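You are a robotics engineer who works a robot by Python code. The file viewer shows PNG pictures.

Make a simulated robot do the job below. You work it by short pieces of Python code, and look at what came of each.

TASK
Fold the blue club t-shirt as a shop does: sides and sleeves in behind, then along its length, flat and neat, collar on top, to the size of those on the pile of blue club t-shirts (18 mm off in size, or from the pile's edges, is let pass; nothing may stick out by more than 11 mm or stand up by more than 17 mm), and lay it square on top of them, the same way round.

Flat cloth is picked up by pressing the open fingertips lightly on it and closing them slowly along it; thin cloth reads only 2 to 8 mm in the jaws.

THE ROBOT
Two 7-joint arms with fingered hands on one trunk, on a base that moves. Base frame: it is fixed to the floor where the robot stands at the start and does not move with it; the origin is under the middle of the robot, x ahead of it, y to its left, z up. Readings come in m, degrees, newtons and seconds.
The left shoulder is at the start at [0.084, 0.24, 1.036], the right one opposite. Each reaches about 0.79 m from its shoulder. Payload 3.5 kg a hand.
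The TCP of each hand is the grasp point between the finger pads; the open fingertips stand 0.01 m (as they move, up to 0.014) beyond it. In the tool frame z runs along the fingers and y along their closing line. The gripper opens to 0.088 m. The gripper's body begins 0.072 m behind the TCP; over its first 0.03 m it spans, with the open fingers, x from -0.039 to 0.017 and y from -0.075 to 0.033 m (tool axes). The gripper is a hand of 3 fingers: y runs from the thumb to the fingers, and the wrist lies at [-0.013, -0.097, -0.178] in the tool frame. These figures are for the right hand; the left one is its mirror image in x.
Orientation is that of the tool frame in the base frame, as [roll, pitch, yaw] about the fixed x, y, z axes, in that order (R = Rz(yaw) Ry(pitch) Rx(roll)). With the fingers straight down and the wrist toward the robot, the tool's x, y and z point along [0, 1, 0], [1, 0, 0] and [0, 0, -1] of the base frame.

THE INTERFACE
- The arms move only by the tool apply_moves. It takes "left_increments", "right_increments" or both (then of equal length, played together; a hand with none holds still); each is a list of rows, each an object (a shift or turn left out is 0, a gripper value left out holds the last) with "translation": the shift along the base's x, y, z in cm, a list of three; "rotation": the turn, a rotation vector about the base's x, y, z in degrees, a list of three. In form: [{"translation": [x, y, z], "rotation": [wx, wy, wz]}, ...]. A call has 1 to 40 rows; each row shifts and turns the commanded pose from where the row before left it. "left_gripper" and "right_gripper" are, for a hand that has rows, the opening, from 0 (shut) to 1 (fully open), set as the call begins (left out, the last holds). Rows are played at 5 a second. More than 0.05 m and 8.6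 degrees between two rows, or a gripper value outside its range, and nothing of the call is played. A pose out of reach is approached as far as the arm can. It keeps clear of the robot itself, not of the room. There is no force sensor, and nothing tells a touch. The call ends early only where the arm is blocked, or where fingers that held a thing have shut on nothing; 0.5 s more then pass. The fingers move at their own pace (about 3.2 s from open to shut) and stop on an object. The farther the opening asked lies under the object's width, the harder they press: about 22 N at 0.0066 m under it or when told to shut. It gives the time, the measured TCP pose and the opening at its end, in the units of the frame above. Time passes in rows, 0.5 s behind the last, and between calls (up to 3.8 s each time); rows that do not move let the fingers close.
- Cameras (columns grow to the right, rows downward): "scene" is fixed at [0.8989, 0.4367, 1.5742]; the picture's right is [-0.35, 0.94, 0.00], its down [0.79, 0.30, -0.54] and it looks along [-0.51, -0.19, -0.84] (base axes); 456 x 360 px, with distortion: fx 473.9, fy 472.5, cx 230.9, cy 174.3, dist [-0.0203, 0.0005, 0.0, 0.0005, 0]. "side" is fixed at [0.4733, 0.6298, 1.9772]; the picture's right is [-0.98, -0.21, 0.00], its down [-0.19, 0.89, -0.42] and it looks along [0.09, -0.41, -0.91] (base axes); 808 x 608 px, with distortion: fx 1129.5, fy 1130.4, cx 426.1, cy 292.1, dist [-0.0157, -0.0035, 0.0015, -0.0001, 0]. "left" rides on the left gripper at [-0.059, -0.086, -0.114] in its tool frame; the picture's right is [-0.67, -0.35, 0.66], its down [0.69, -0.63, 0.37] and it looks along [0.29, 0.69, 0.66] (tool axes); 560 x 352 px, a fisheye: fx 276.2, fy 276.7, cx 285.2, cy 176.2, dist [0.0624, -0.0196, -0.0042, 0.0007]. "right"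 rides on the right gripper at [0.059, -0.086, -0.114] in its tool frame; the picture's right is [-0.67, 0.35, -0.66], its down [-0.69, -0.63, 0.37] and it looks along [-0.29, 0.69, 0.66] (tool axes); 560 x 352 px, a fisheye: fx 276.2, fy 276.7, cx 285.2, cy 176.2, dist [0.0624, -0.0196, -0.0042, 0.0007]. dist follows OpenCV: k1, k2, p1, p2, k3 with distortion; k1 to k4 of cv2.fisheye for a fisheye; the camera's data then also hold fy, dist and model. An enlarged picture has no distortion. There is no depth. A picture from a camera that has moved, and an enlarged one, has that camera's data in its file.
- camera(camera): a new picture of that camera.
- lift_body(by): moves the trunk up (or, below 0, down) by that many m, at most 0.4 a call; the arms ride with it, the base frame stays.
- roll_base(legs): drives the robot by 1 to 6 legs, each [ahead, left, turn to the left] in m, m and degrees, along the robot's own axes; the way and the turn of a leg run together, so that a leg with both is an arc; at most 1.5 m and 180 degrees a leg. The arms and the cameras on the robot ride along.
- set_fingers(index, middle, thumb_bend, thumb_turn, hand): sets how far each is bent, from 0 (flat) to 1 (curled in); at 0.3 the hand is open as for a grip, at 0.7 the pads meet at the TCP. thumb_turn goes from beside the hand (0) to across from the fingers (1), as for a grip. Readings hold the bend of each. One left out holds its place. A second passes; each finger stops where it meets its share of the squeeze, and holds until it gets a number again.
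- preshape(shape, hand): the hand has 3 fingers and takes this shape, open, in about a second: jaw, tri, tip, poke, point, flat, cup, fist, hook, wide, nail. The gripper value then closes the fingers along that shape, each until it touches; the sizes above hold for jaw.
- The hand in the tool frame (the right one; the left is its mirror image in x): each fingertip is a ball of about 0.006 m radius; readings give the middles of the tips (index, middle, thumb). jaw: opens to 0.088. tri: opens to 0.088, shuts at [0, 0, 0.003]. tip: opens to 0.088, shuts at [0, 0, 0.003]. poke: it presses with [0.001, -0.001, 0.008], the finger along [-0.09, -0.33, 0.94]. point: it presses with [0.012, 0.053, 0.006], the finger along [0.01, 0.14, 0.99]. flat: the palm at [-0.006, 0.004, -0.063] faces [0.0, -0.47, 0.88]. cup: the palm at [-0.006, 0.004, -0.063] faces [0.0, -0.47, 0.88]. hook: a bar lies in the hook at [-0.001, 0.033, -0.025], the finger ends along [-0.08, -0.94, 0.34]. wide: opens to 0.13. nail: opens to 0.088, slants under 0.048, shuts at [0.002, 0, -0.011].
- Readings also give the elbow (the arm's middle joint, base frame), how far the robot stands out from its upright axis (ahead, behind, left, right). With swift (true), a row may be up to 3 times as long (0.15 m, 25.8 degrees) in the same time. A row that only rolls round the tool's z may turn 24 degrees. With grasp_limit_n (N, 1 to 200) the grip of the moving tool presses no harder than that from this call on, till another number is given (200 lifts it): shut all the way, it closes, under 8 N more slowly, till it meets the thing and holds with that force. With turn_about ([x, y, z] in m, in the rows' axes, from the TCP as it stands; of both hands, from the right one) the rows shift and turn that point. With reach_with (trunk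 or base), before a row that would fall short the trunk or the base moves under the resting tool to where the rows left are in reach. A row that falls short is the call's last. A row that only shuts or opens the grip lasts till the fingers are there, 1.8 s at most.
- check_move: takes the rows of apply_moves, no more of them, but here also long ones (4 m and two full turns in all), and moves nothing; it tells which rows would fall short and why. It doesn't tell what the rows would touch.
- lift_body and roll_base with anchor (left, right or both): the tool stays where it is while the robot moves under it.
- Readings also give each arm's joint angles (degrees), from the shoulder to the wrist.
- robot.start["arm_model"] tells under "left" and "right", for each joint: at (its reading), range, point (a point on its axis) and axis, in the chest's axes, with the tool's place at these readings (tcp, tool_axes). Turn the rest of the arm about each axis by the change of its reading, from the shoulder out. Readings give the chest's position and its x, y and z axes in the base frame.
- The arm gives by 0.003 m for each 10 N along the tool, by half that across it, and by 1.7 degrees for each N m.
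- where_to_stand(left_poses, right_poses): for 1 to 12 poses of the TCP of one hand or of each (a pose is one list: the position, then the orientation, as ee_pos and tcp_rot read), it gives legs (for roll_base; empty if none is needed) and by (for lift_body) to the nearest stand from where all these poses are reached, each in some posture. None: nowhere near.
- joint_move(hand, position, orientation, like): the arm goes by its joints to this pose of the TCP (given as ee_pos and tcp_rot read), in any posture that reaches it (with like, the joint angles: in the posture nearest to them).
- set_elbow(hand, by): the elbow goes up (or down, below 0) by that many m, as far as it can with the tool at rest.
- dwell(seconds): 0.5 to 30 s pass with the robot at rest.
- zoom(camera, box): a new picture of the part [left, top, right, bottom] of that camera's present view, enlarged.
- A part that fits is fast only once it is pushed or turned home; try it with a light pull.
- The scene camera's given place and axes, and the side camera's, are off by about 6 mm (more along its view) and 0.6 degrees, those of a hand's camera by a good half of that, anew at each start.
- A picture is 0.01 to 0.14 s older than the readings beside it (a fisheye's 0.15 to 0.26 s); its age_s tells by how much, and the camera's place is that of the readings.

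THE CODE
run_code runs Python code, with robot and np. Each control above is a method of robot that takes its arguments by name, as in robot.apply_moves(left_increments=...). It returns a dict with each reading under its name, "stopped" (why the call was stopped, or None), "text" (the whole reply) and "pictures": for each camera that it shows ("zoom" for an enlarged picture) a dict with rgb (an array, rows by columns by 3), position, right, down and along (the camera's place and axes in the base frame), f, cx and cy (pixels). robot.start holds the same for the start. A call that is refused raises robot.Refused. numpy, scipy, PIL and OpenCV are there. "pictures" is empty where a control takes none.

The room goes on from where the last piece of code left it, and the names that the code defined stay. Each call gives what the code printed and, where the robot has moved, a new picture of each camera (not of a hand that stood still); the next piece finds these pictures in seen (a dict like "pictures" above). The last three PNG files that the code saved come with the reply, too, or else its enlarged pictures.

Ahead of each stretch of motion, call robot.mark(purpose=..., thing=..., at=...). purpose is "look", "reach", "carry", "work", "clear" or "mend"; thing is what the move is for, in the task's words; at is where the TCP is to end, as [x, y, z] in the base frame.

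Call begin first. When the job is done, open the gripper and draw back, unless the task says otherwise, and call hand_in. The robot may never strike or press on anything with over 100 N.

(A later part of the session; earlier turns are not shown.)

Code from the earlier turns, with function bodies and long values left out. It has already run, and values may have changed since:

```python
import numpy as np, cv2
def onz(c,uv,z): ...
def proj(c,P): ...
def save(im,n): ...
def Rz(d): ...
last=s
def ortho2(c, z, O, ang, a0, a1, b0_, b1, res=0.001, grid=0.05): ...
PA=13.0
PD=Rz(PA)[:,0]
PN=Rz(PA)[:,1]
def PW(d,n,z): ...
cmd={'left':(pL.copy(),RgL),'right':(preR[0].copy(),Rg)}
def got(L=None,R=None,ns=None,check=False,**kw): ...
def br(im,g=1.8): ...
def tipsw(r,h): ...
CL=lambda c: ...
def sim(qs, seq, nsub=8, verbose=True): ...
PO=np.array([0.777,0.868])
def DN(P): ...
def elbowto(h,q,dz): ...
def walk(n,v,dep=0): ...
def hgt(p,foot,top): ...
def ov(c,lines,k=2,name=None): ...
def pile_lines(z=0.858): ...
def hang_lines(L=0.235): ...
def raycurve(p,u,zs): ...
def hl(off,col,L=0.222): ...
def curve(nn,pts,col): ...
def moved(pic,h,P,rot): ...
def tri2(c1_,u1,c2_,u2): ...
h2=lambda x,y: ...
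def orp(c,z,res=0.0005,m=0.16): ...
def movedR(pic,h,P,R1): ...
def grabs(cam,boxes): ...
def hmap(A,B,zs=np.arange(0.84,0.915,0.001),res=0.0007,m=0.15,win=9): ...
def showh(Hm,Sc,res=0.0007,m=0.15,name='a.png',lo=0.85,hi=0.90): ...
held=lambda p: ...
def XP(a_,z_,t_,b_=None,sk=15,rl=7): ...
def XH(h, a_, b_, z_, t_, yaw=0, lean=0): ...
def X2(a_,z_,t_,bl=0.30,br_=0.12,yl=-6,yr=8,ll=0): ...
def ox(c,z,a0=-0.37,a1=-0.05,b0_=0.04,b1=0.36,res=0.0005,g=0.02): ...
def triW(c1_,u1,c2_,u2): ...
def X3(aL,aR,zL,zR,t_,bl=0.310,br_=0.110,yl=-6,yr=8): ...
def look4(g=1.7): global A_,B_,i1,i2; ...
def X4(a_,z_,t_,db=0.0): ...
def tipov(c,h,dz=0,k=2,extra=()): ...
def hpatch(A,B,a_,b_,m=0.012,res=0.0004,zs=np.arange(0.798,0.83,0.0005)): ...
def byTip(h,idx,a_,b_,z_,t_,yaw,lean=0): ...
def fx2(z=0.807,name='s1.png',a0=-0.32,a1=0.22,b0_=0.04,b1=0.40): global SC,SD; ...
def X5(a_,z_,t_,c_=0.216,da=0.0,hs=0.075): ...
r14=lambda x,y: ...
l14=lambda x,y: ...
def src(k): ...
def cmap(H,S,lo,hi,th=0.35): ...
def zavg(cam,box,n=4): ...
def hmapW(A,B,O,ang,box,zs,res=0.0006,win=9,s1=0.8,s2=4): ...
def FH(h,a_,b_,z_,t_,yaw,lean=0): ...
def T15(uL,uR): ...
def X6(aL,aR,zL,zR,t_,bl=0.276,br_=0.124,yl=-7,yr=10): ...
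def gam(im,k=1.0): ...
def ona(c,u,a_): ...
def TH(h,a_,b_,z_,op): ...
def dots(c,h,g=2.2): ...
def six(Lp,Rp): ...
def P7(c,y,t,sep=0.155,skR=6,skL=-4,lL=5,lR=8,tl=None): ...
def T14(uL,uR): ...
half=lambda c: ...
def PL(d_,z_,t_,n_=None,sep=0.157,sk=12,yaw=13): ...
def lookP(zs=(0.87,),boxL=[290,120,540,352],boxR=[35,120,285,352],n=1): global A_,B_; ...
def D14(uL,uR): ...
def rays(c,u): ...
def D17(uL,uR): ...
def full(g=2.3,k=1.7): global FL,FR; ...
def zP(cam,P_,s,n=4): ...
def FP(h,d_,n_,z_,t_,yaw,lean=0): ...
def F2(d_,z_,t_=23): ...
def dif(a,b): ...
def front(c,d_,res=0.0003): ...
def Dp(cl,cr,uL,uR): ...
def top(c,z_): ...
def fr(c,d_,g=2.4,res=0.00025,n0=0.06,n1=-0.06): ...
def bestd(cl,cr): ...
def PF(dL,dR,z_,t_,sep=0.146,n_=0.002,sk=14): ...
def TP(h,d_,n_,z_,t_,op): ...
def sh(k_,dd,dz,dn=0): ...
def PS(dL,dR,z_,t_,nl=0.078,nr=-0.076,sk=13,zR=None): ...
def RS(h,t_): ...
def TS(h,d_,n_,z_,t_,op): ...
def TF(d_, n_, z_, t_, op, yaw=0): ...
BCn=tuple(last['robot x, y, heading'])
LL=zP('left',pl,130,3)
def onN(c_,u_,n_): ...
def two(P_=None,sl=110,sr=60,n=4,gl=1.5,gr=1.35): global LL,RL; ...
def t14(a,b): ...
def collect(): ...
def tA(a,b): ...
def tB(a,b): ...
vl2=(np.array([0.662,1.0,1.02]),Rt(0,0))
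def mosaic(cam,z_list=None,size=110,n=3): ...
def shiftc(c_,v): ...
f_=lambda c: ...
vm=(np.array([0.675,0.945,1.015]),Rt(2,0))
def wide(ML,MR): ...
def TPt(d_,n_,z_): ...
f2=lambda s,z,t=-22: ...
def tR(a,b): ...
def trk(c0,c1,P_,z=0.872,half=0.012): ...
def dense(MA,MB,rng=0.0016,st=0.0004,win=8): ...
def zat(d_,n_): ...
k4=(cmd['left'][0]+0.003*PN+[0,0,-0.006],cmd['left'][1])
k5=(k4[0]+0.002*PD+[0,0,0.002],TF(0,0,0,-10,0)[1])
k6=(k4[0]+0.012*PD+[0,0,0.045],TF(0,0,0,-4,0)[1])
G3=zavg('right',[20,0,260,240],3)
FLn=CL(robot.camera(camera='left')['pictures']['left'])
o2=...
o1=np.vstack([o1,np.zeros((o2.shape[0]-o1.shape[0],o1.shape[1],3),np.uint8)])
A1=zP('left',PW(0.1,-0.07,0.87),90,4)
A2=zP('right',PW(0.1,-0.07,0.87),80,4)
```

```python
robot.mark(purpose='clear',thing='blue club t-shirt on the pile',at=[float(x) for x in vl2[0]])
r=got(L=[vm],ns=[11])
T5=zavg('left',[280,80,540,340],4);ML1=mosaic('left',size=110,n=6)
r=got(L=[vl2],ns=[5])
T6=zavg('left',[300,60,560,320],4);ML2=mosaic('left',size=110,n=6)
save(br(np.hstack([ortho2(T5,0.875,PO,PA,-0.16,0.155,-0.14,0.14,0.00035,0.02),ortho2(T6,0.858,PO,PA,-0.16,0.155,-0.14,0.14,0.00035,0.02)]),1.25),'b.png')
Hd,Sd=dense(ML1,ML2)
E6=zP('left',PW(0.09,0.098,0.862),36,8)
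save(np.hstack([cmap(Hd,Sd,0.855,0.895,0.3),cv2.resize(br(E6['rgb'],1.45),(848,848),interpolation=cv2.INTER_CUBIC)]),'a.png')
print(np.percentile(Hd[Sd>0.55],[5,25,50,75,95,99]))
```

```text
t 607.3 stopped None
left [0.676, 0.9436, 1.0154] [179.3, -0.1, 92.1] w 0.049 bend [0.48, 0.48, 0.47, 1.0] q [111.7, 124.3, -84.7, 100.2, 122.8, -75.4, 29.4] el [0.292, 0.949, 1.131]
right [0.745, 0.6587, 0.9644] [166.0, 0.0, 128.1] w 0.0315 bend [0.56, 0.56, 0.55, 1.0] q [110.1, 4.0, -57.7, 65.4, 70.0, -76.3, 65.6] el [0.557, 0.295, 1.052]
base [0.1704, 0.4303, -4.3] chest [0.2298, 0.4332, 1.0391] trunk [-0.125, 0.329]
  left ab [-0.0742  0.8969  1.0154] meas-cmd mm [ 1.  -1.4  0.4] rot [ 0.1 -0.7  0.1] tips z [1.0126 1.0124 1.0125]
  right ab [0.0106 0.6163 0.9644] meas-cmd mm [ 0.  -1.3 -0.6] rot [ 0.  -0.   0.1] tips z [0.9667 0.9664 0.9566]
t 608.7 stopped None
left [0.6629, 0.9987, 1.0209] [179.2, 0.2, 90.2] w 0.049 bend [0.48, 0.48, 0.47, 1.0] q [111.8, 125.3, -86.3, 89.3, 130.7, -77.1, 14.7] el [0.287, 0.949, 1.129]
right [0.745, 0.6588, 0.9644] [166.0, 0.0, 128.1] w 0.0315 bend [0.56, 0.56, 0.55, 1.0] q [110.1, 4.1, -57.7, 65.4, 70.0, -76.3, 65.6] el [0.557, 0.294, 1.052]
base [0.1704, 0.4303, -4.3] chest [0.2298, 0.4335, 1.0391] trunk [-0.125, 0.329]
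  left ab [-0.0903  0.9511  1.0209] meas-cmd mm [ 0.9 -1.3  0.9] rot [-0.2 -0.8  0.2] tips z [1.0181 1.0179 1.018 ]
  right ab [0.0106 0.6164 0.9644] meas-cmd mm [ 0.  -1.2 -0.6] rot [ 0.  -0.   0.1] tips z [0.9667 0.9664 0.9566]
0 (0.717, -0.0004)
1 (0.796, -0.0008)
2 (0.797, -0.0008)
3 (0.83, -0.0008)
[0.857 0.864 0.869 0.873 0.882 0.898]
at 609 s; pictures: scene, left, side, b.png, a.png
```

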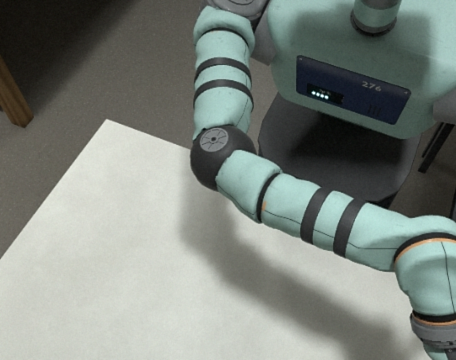

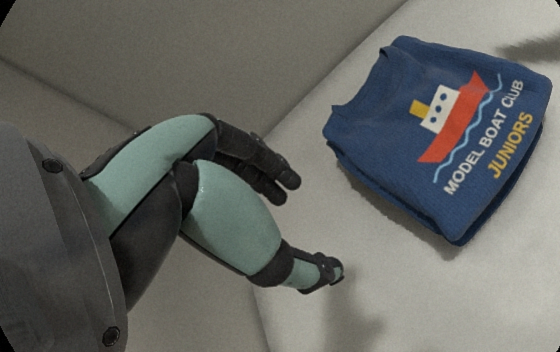

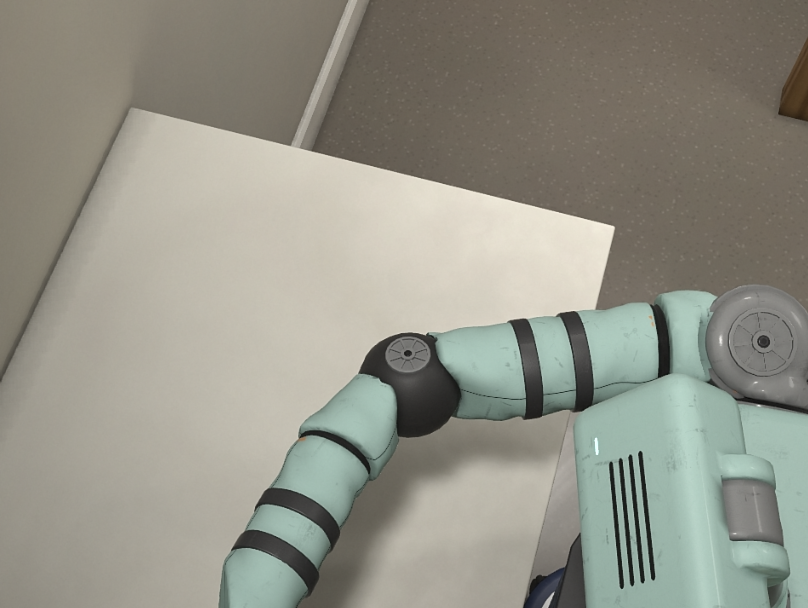

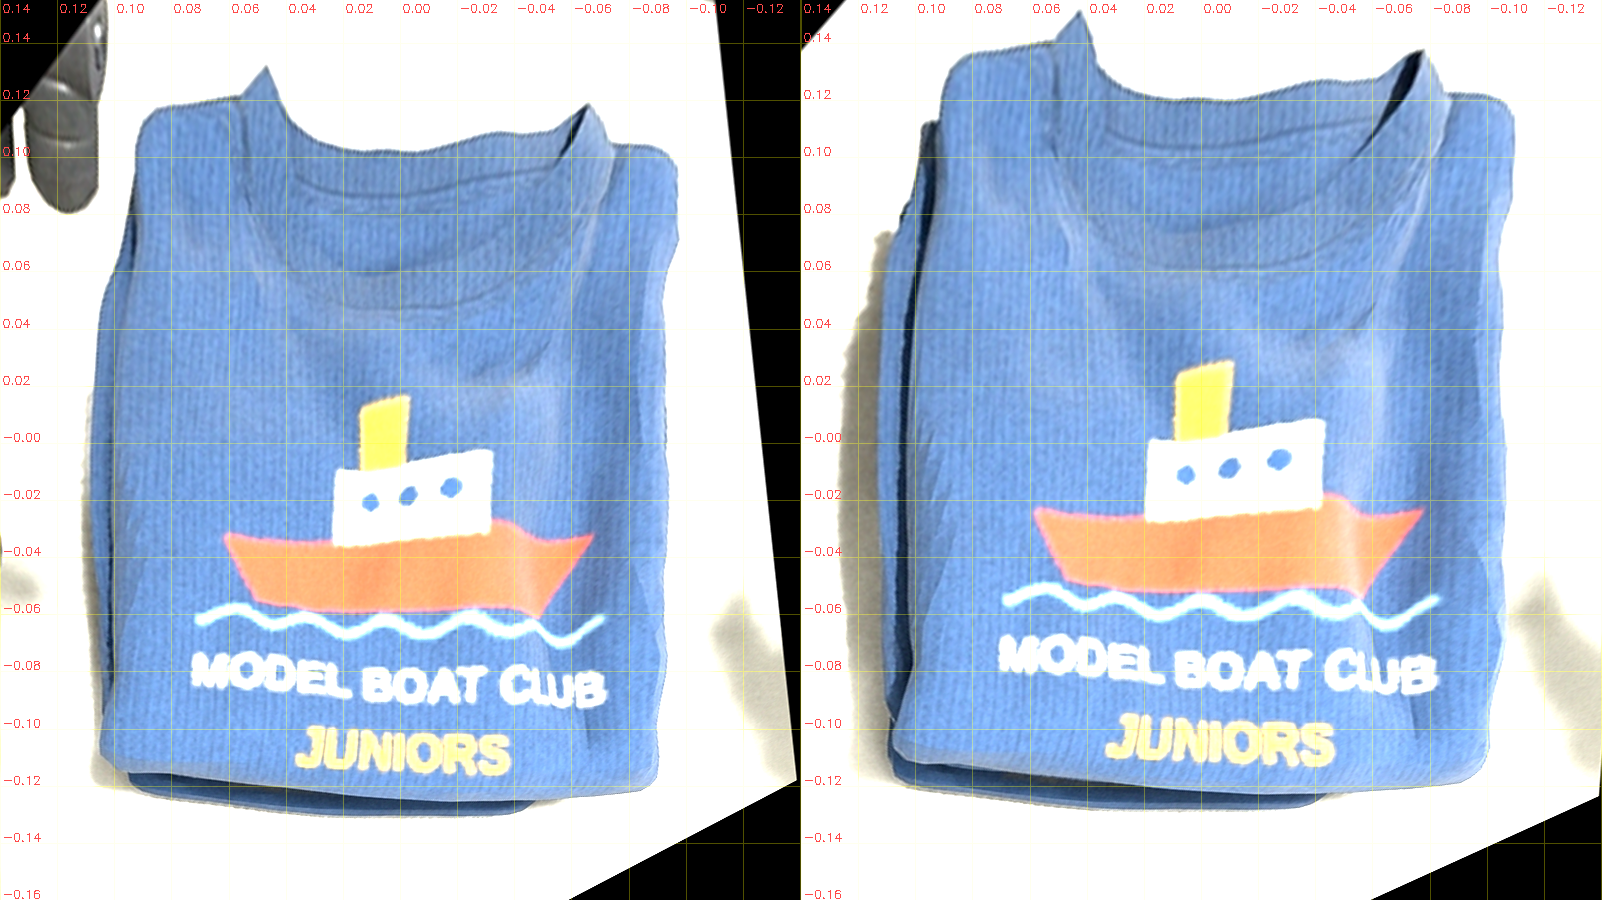

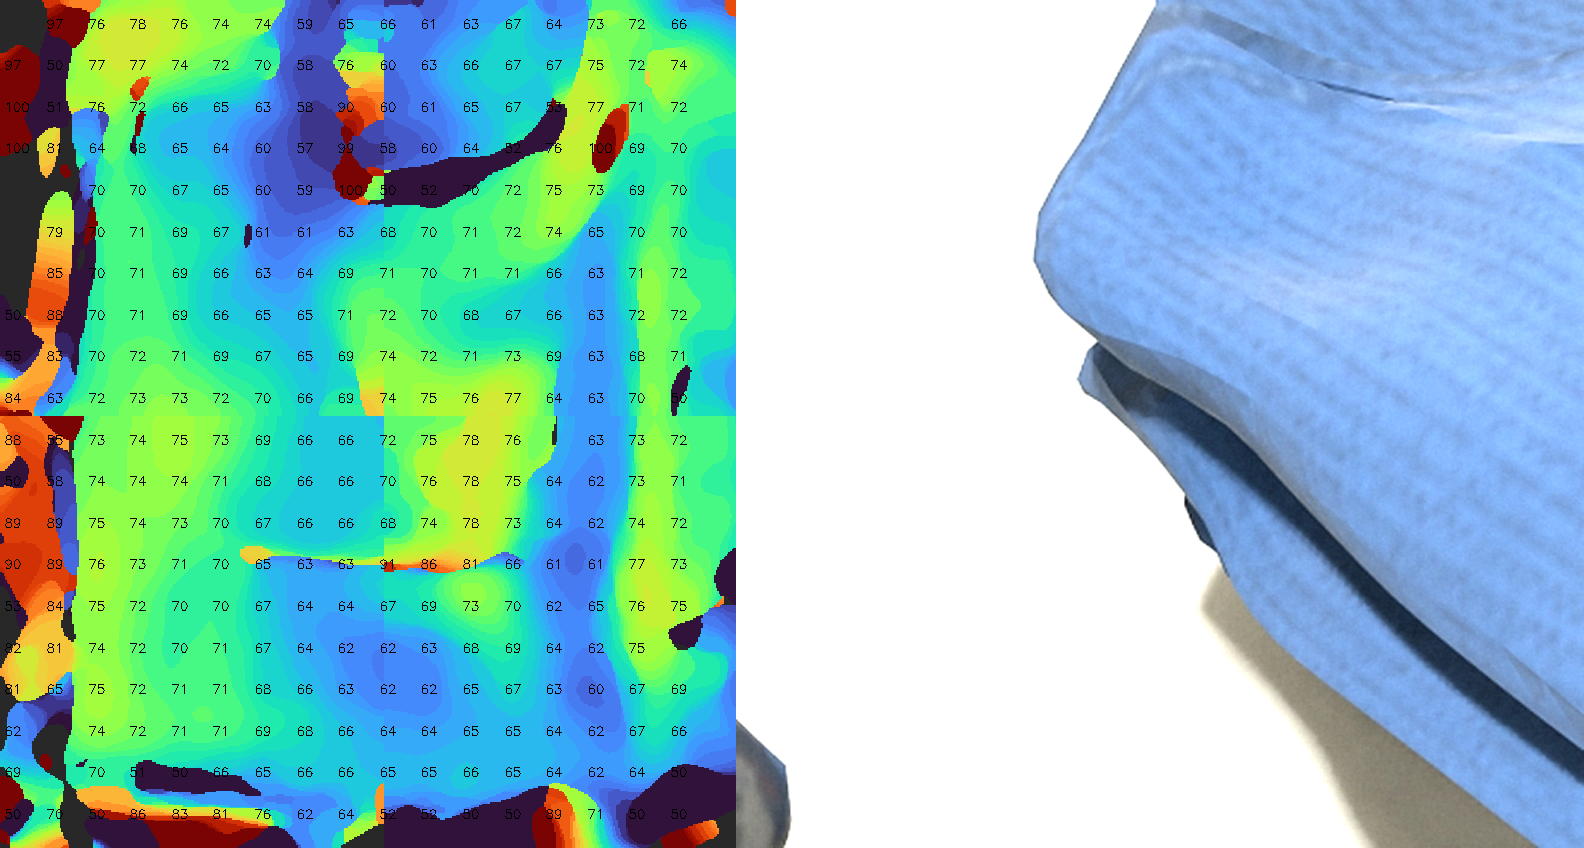

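```python
yw=20;u_=Rz(yw)@np.array([1.,0,0]);P0_=np.array([0.095,0.0755])
f3=lambda s,z,t: TF(P0_[0]+s*u_[0],P0_[1]+s*u_[1],z,t,0.03,yw)
km=TF(0.09,0.095,0.95,-6,0.03,14)
ks=[km,f3(0.030,0.90,-9),f3(0.027,0.876,-11),f3(0.0,0.874,-16),f3(0.001,0.891,-16),TF(0.101,0.088,0.888,-12,0.03,yw)]
qs={'left':last['left_joint angles'],'right':last['right_joint angles']}
rep=sim(qs,[('now',cmd['left'],cmd['right'],BCn,0)]+[(str(i),k,cmd['right'],BCn,0) for i,k in enumerate(ks)])
got(L=ks,ns=[11,5,4,6,5,5],check=True)
```

```text
now       gap 227 l [111, 124, -88, 88, 131, -77, 13] e0 m23 el[0.29, 0.95, 1.13] zmin1.13 | r [110, 3, -58, 63, 70, -75, 65] e0 m26 el[0.56, 0.3, 1.05] zmin1.05
0         gap 179 l [105, 86, -92, 53, 117, -74, 44] e0 m27 el[0.48, 0.89, 1.12] zmin1.12 | r [110, 3, -58, 63, 70, -75, 65] e0 m26 el[0.56, 0.3, 1.05] zmin1.05
1         gap 129 l [100, 71, -92, 31, 122, -74, 41] e0 m29 el[0.54, 0.85, 1.09] zmin1.09 | r [110, 3, -58, 63, 70, -75, 65] e0 m26 el[0.56, 0.3, 1.05] zmin1.05
2         gap 123 l [97, 69, -91, 28, 123, -74, 39] e0 m26 el[0.55, 0.84, 1.07] zmin1.07 | r [110, 3, -58, 63, 70, -75, 65] e0 m26 el[0.56, 0.3, 1.05] zmin1.05
3         gap 125 l [98, 74, -92, 38, 125, -78, 45] e0 m27 el[0.53, 0.86, 1.08] zmin1.08 | r [110, 3, -58, 63, 70, -75, 65] e0 m26 el[0.56, 0.3, 1.05] zmin1.05
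4         gap 138 l [100, 74, -92, 36, 126, -81, 45] e0 m34 el[0.53, 0.86, 1.09] zmin1.09 | r [110, 3, -58, 63, 70, -75, 65] e0 m26 el[0.56, 0.3, 1.05] zmin1.05
5         gap 139 l [99, 77, -92, 41, 122, -75, 45] e0 m34 el[0.52, 0.87, 1.09] zmin1.09 | r [110, 3, -58, 63, 70, -75, 65] e0 m26 el[0.56, 0.3, 1.05] zmin1.05
every row is in reach
left fingertips at the last pose, as now bent (base frame): [[0.88, 0.982, 0.884], [0.872, 0.993, 0.883], [0.827, 0.953, 0.896]]
at 609 s; pictures: scene, side
```

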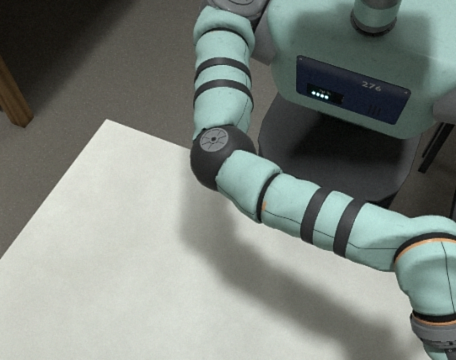

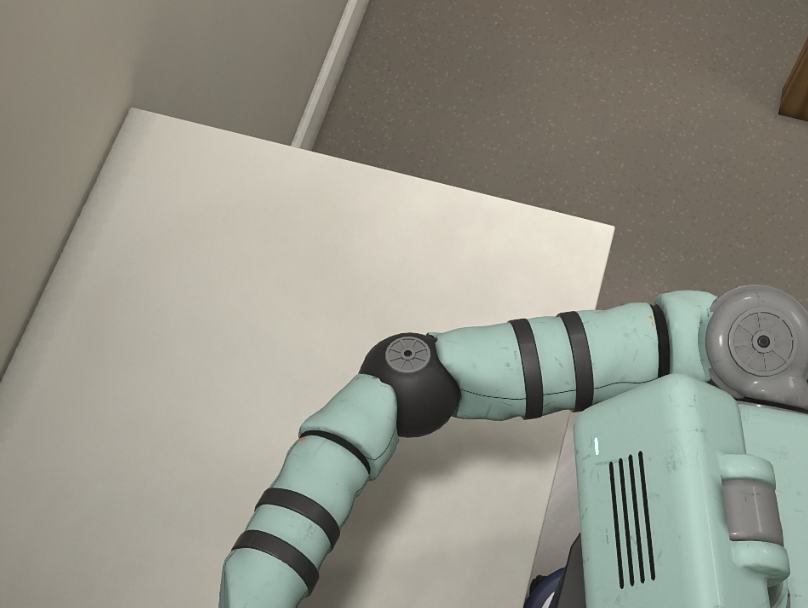

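```python
robot.mark(purpose='mend',thing='left shoulder of the blue club t-shirt',at=[float(x) for x in ks[3][0]])
r=robot.set_fingers(index=0.69,middle=0.69,thumb_bend=0.15,hand='left')
r=got(L=ks[:4],ns=[11,5,4,7])
print(np.round(DN(tipsw(last,'left')),4));two(PW(0.105,0.072,0.878),120,66,4,1.5,1.35)
```

```text
t 615.8 stopped None
left [0.8506, 0.9568, 0.8799] [-165.1, 0.9, 123.4] w 0.0532 bend [0.68, 0.69, 0.11, 1.0] q [99.0, 77.1, -90.8, 43.6, 121.6, -77.9, 49.0] el [0.518, 0.871, 1.089]
right [0.745, 0.6587, 0.9645] [166.0, 0.0, 128.1] w 0.0315 bend [0.56, 0.56, 0.55, 1.0] q [110.3, 4.1, -57.6, 65.7, 70.1, -76.7, 65.9] el [0.557, 0.295, 1.052]
base [0.1704, 0.4303, -4.3] chest [0.2312, 0.4329, 1.0381] trunk [-0.125, 0.329]
  left ab [0.0994 0.9198 0.8799] meas-cmd mm [ 2.1 -1.1  1. ] rot [ 0.7 -0.9  0.1] tips z [0.8737 0.8757 0.8978]
  right ab [0.0106 0.6163 0.9645] meas-cmd mm [ 0.  -1.3 -0.5] rot [ 0.  -0.   0.1] tips z [0.9668 0.9665 0.9567]
[[0.0989 0.0673 0.8737]
 [0.0945 0.0797 0.8757]
 [0.0366 0.0535 0.8978]]
at 616 s; pictures: scene, left, side, a.png
```

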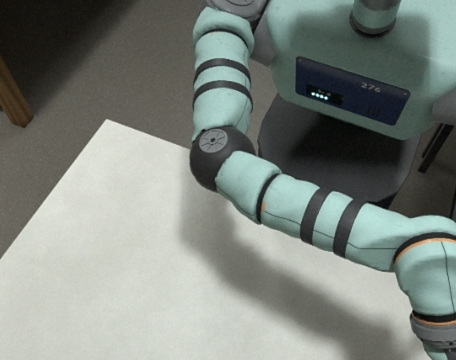

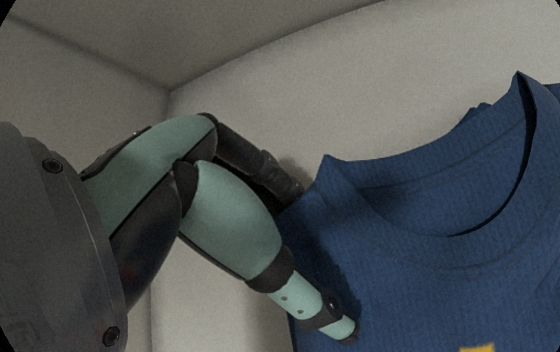

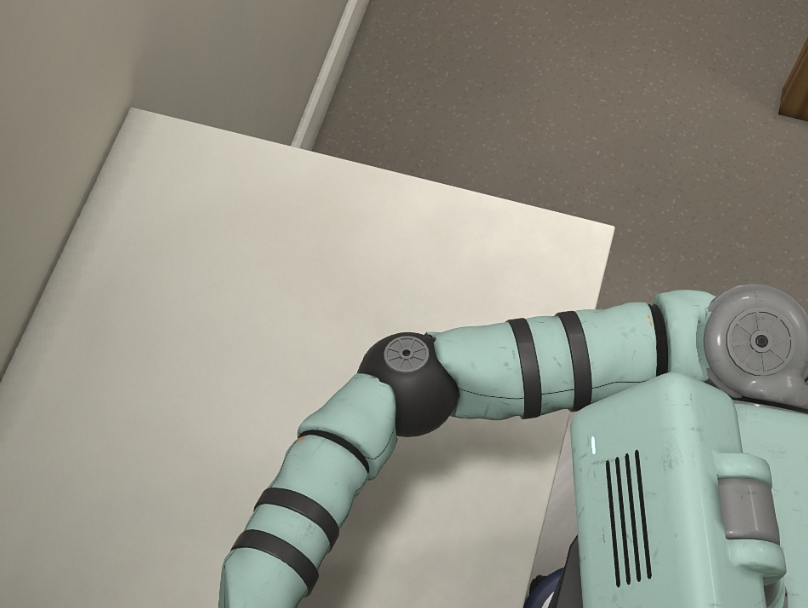

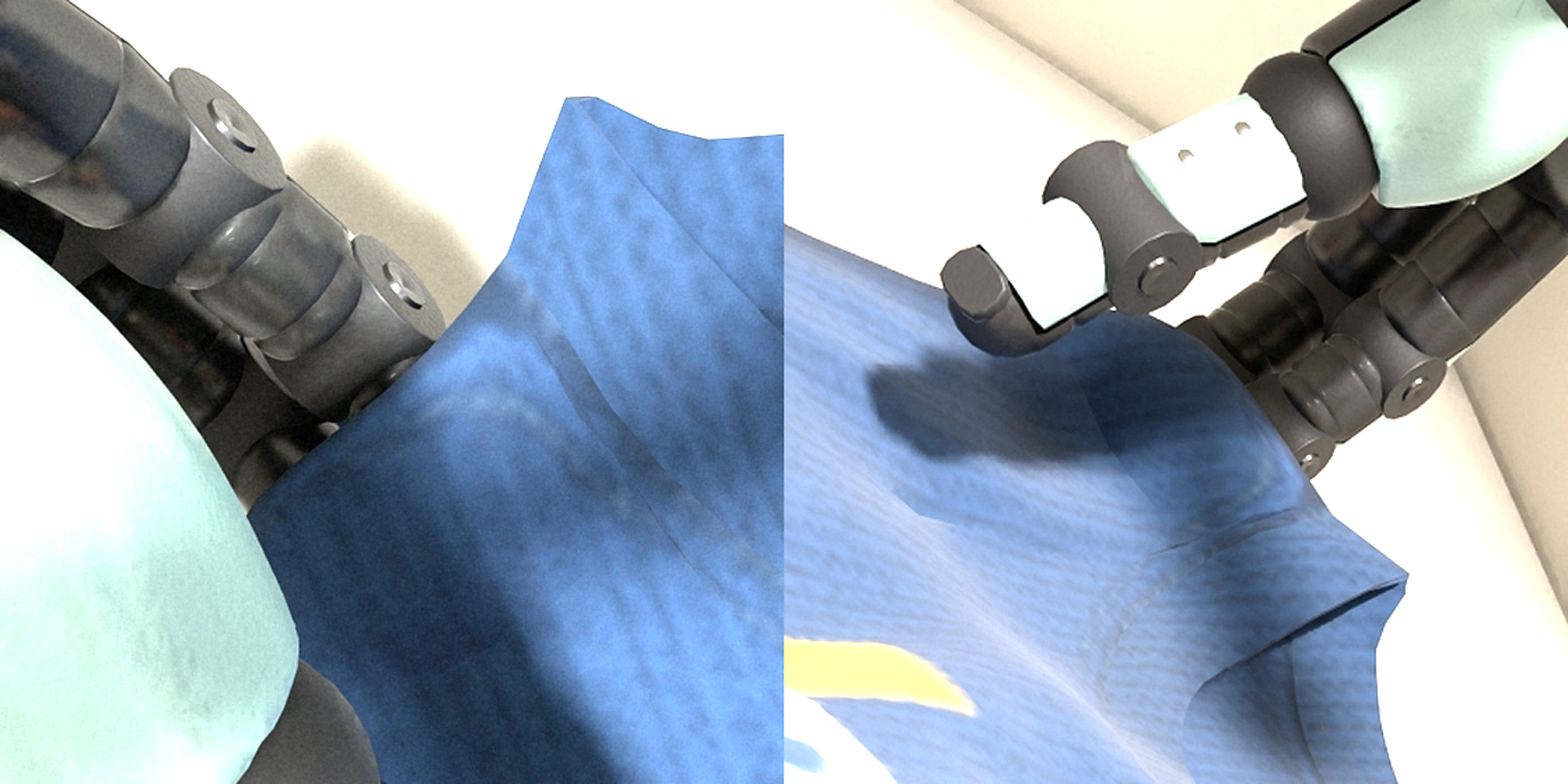

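```python
G4=zavg('right',[20,0,260,240],2)
k1=(cmd['left'][0]+[0,0,0.015]+0.001*PD,cmd['left'][1])
r=got(L=[k1],ns=[5])
r=robot.set_fingers(index=0.72,middle=0.72,thumb_bend=0.78,hand='left')
k2=(k1[0]+0.003*PD+0.011*PN+[0,0,-0.002],TF(0,0,0,-14,0,yw)[1])
r=got(L=[k1,k2],ns=[4,7])
print(np.round(DN(tipsw(last,'left')),4));two(PW(0.112,0.072,0.885),120,66,4,1.5,1.35)
G5=zavg('right',[20,0,260,240],3);FLn=CL(robot.camera(camera='left')['pictures']['left'])
o1=br(ortho2(FLn,0.858,PO,PA,0.0,0.16,-0.12,0.12,0.0004,0.01),2.6);o2=br(np.hstack([ortho2(w,0.875,PO,PA,-0.16,0.155,-0.14,0.14,0.0005,0.02) for w in (G4,G5)]),1.2)
o1=np.vstack([o1,np.zeros((o2.shape[0]-o1.shape[0],o1.shape[1],3),np.uint8)]);save(np.hstack([o1,o2]),'b.png')
for P_ in ((-0.035,0.06),(-0.11,0.02),(-0.035,-0.06),(-0.105,0.1),(0.1,-0.07)): print(P_,trk(G4,G5,P_,0.875,0.012))
```

```text
t 617.8 stopped None
left [0.8515, 0.957, 0.894] [-165.0, 0.9, 123.3] w 0.0534 bend [0.68, 0.69, 0.11, 1.0] q [100.4, 76.8, -90.2, 42.2, 122.0, -80.4, 48.9] el [0.52, 0.868, 1.094]
right [0.7451, 0.6587, 0.9644] [166.0, 0.0, 128.1] w 0.0315 bend [0.56, 0.56, 0.55, 1.0] q [110.3, 4.1, -57.6, 65.7, 70.1, -76.7, 65.9] el [0.557, 0.295, 1.052]
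base [0.1704, 0.4303, -4.3] chest [0.2313, 0.4329, 1.0381] trunk [-0.125, 0.329]
  left ab [0.1003 0.92   0.894 ] meas-cmd mm [ 2.1 -1.2  0.1] rot [ 0.6 -0.8  0. ] tips z [0.8877 0.8898 0.912 ]
  right ab [0.0107 0.6163 0.9644] meas-cmd mm [ 0.1 -1.3 -0.6] rot [ 0.  -0.   0.1] tips z [0.9667 0.9664 0.9566]
t 621.6 stopped None
left [0.8514, 0.9679, 0.8919] [-166.8, 1.0, 123.3] w 0.0 bend [0.69, 0.72, 0.69, 1.0] q [99.4, 77.9, -89.7, 42.7, 120.6, -77.7, 47.5] el [0.515, 0.873, 1.092]
right [0.7451, 0.6588, 0.9644] [166.0, 0.0, 128.1] w 0.0315 bend [0.56, 0.56, 0.55, 1.0] q [110.3, 4.1, -57.6, 65.7, 70.1, -76.7, 65.9] el [0.557, 0.295, 1.052]
base [0.1704, 0.4303, -4.3] chest [0.2312, 0.433, 1.0381] trunk [-0.125, 0.329]
  left ab [0.0996 0.9309 0.8919] meas-cmd mm [ 1.5 -1.7 -0. ] rot [ 0.4 -0.7  0.1] tips z [0.8878 0.8914 0.8919]
  right ab [0.0107 0.6164 0.9644] meas-cmd mm [ 0.1 -1.2 -0.6] rot [ 0.  -0.   0.1] tips z [0.9667 0.9664 0.9566]
[[0.1033 0.0786 0.8878]
 [0.0944 0.0906 0.8914]
 [0.0906 0.0761 0.8919]]
(-0.035, 0.06) (1.0, 0.002, 0.0038)
(-0.11, 0.02) (0.99, 0.002, 0.001)
(-0.035, -0.06) (0.99, 0.0052, 0.003)
(-0.105, 0.1) (0.98, -0.0004, -0.0002)
(0.1, -0.07) (0.87, 0.0092, 0.0106)
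at 629 s; pictures: scene, left, side, a.png, b.png
```

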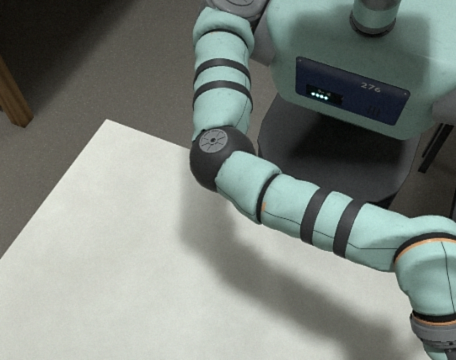

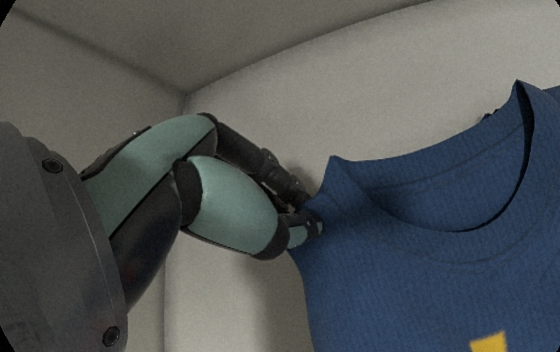

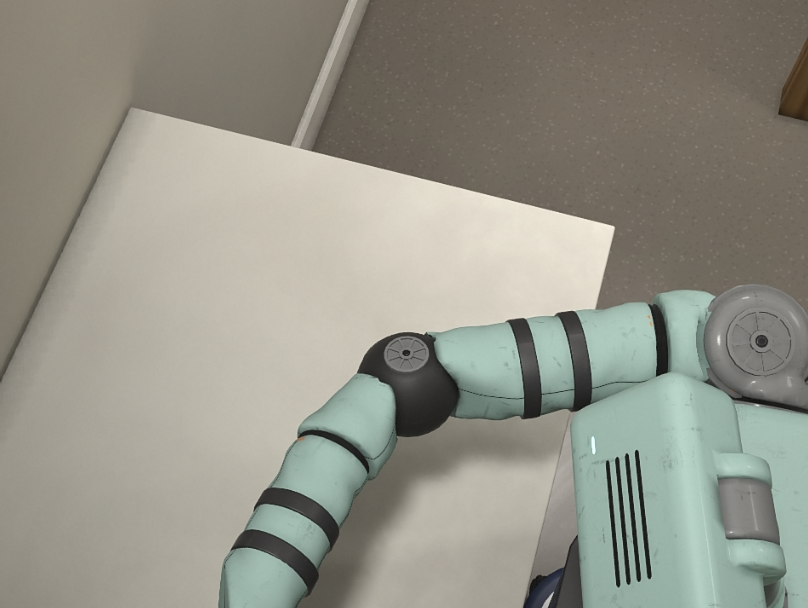

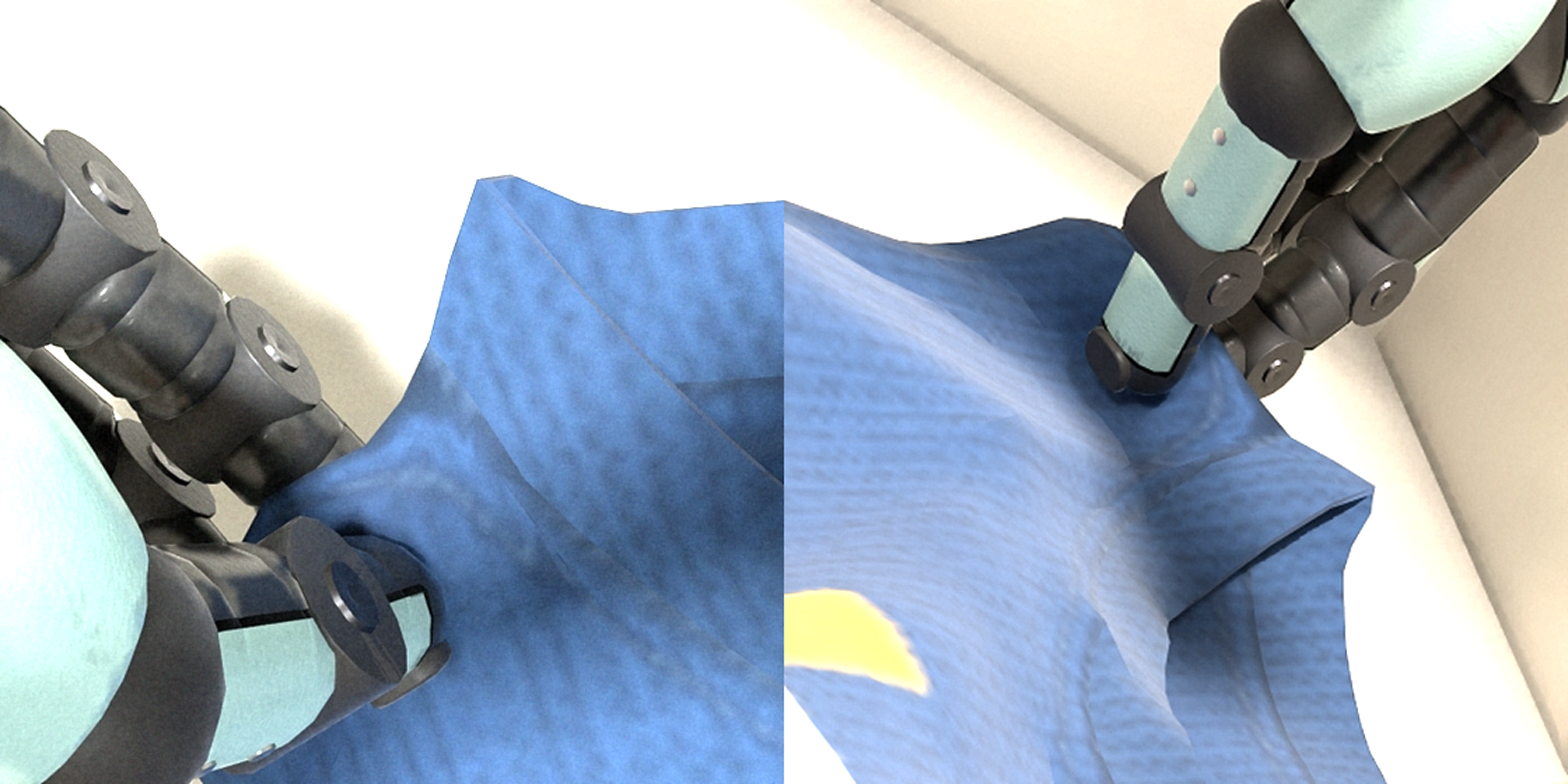

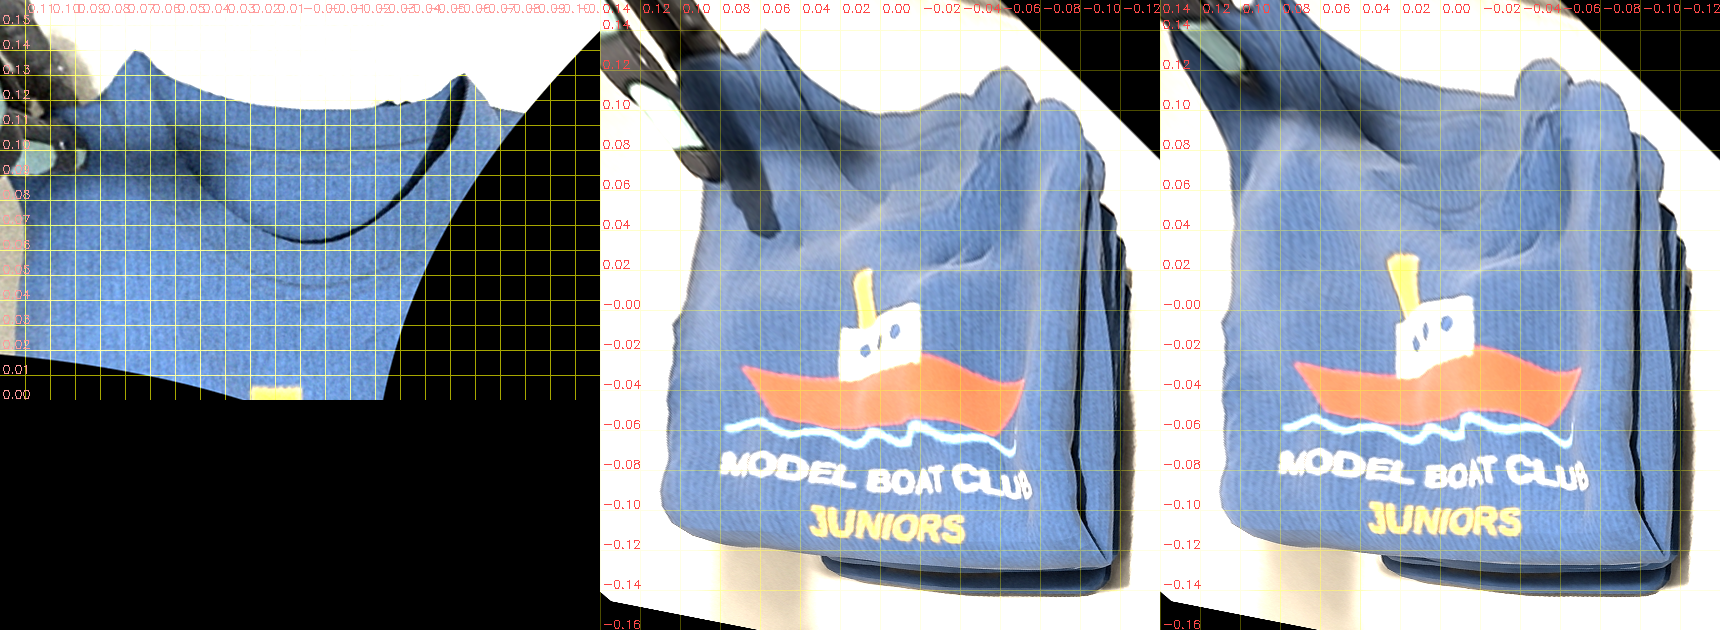

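```python
k4=(cmd['left'][0]-0.004*PN+0.001*PD+[0,0,-0.004],cmd['left'][1])
r=got(L=[k4],ns=[5])
k5=(k4[0]+0.002*PD+[0,0,0.002],TF(0,0,0,-11,0,yw)[1]);k6=(k4[0]+0.014*PD+[0,0,0.047],TF(0,0,0,-4,0,4)[1])
robot.mark(purpose='clear',thing='left shoulder of the blue club t-shirt',at=[float(x) for x in k6[0]])
r=got(L=[k5,k6],ns=[8,7],left_gripper=0.55)
two(PW(0.11,0.07,0.876),120,66,4,1.5,1.35)
A1=zP('left',PW(0.1,-0.07,0.87),90,4);A2=zP('right',PW(0.1,-0.07,0.87),80,4)
save(cv2.resize(np.hstack([br(A1['rgb'],1.5),br(A2['rgb'],1.35)]),None,fx=1.4,fy=1.4,interpolation=cv2.INTER_CUBIC),'b.png')
```

```text
t 631.9 stopped None
left [0.8536, 0.9647, 0.888] [-166.8, 1.0, 123.2] w 0.0 bend [0.69, 0.72, 0.69, 1.0] q [99.1, 77.5, -89.8, 42.8, 120.3, -77.2, 47.9] el [0.517, 0.872, 1.091]
right [0.7452, 0.6587, 0.9644] [166.0, 0.0, 128.1] w 0.0315 bend [0.56, 0.56, 0.55, 1.0] q [110.3, 4.1, -57.6, 65.7, 70.1, -76.7, 65.9] el [0.557, 0.295, 1.052]
base [0.1704, 0.4303, -4.3] chest [0.2313, 0.4329, 1.0381] trunk [-0.125, 0.329]
  left ab [0.102  0.9278 0.888 ] meas-cmd mm [ 1.8 -1.2  0.1] rot [ 0.4 -0.7 -0. ] tips z [0.8839 0.8875 0.888 ]
  right ab [0.0108 0.6163 0.9644] meas-cmd mm [ 0.2 -1.3 -0.6] rot [ 0.  -0.   0.1] tips z [0.9667 0.9664 0.9566]
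t 635.3 stopped None
left [0.8671, 0.9672, 0.9353] [-177.0, 1.0, 107.3] w 0.0477 bend [0.48, 0.48, 0.48, 1.0] q [101.4, 83.2, -87.1, 49.3, 118.6, -67.7, 29.9] el [0.494, 0.888, 1.107]
right [0.745, 0.6587, 0.9645] [166.0, 0.0, 128.1] w 0.0315 bend [0.56, 0.56, 0.55, 1.0] q [110.2, 4.1, -57.6, 65.6, 70.1, -76.6, 65.8] el [0.557, 0.294, 1.052]
base [0.1704, 0.4303, -4.3] chest [0.2309, 0.433, 1.0386] trunk [-0.125, 0.329]
  left ab [0.1153 0.9311 0.9353] meas-cmd mm [ 1.7 -1.8  0.4] rot [ 0.3 -1.   0.2] tips z [0.9305 0.9305 0.9339]
  right ab [0.0106 0.6163 0.9645] meas-cmd mm [ 0.  -1.3 -0.5] rot [ 0.  -0.   0.1] tips z [0.9668 0.9665 0.9567]
at 635 s; pictures: scene, left, side, a.png, b.png
```

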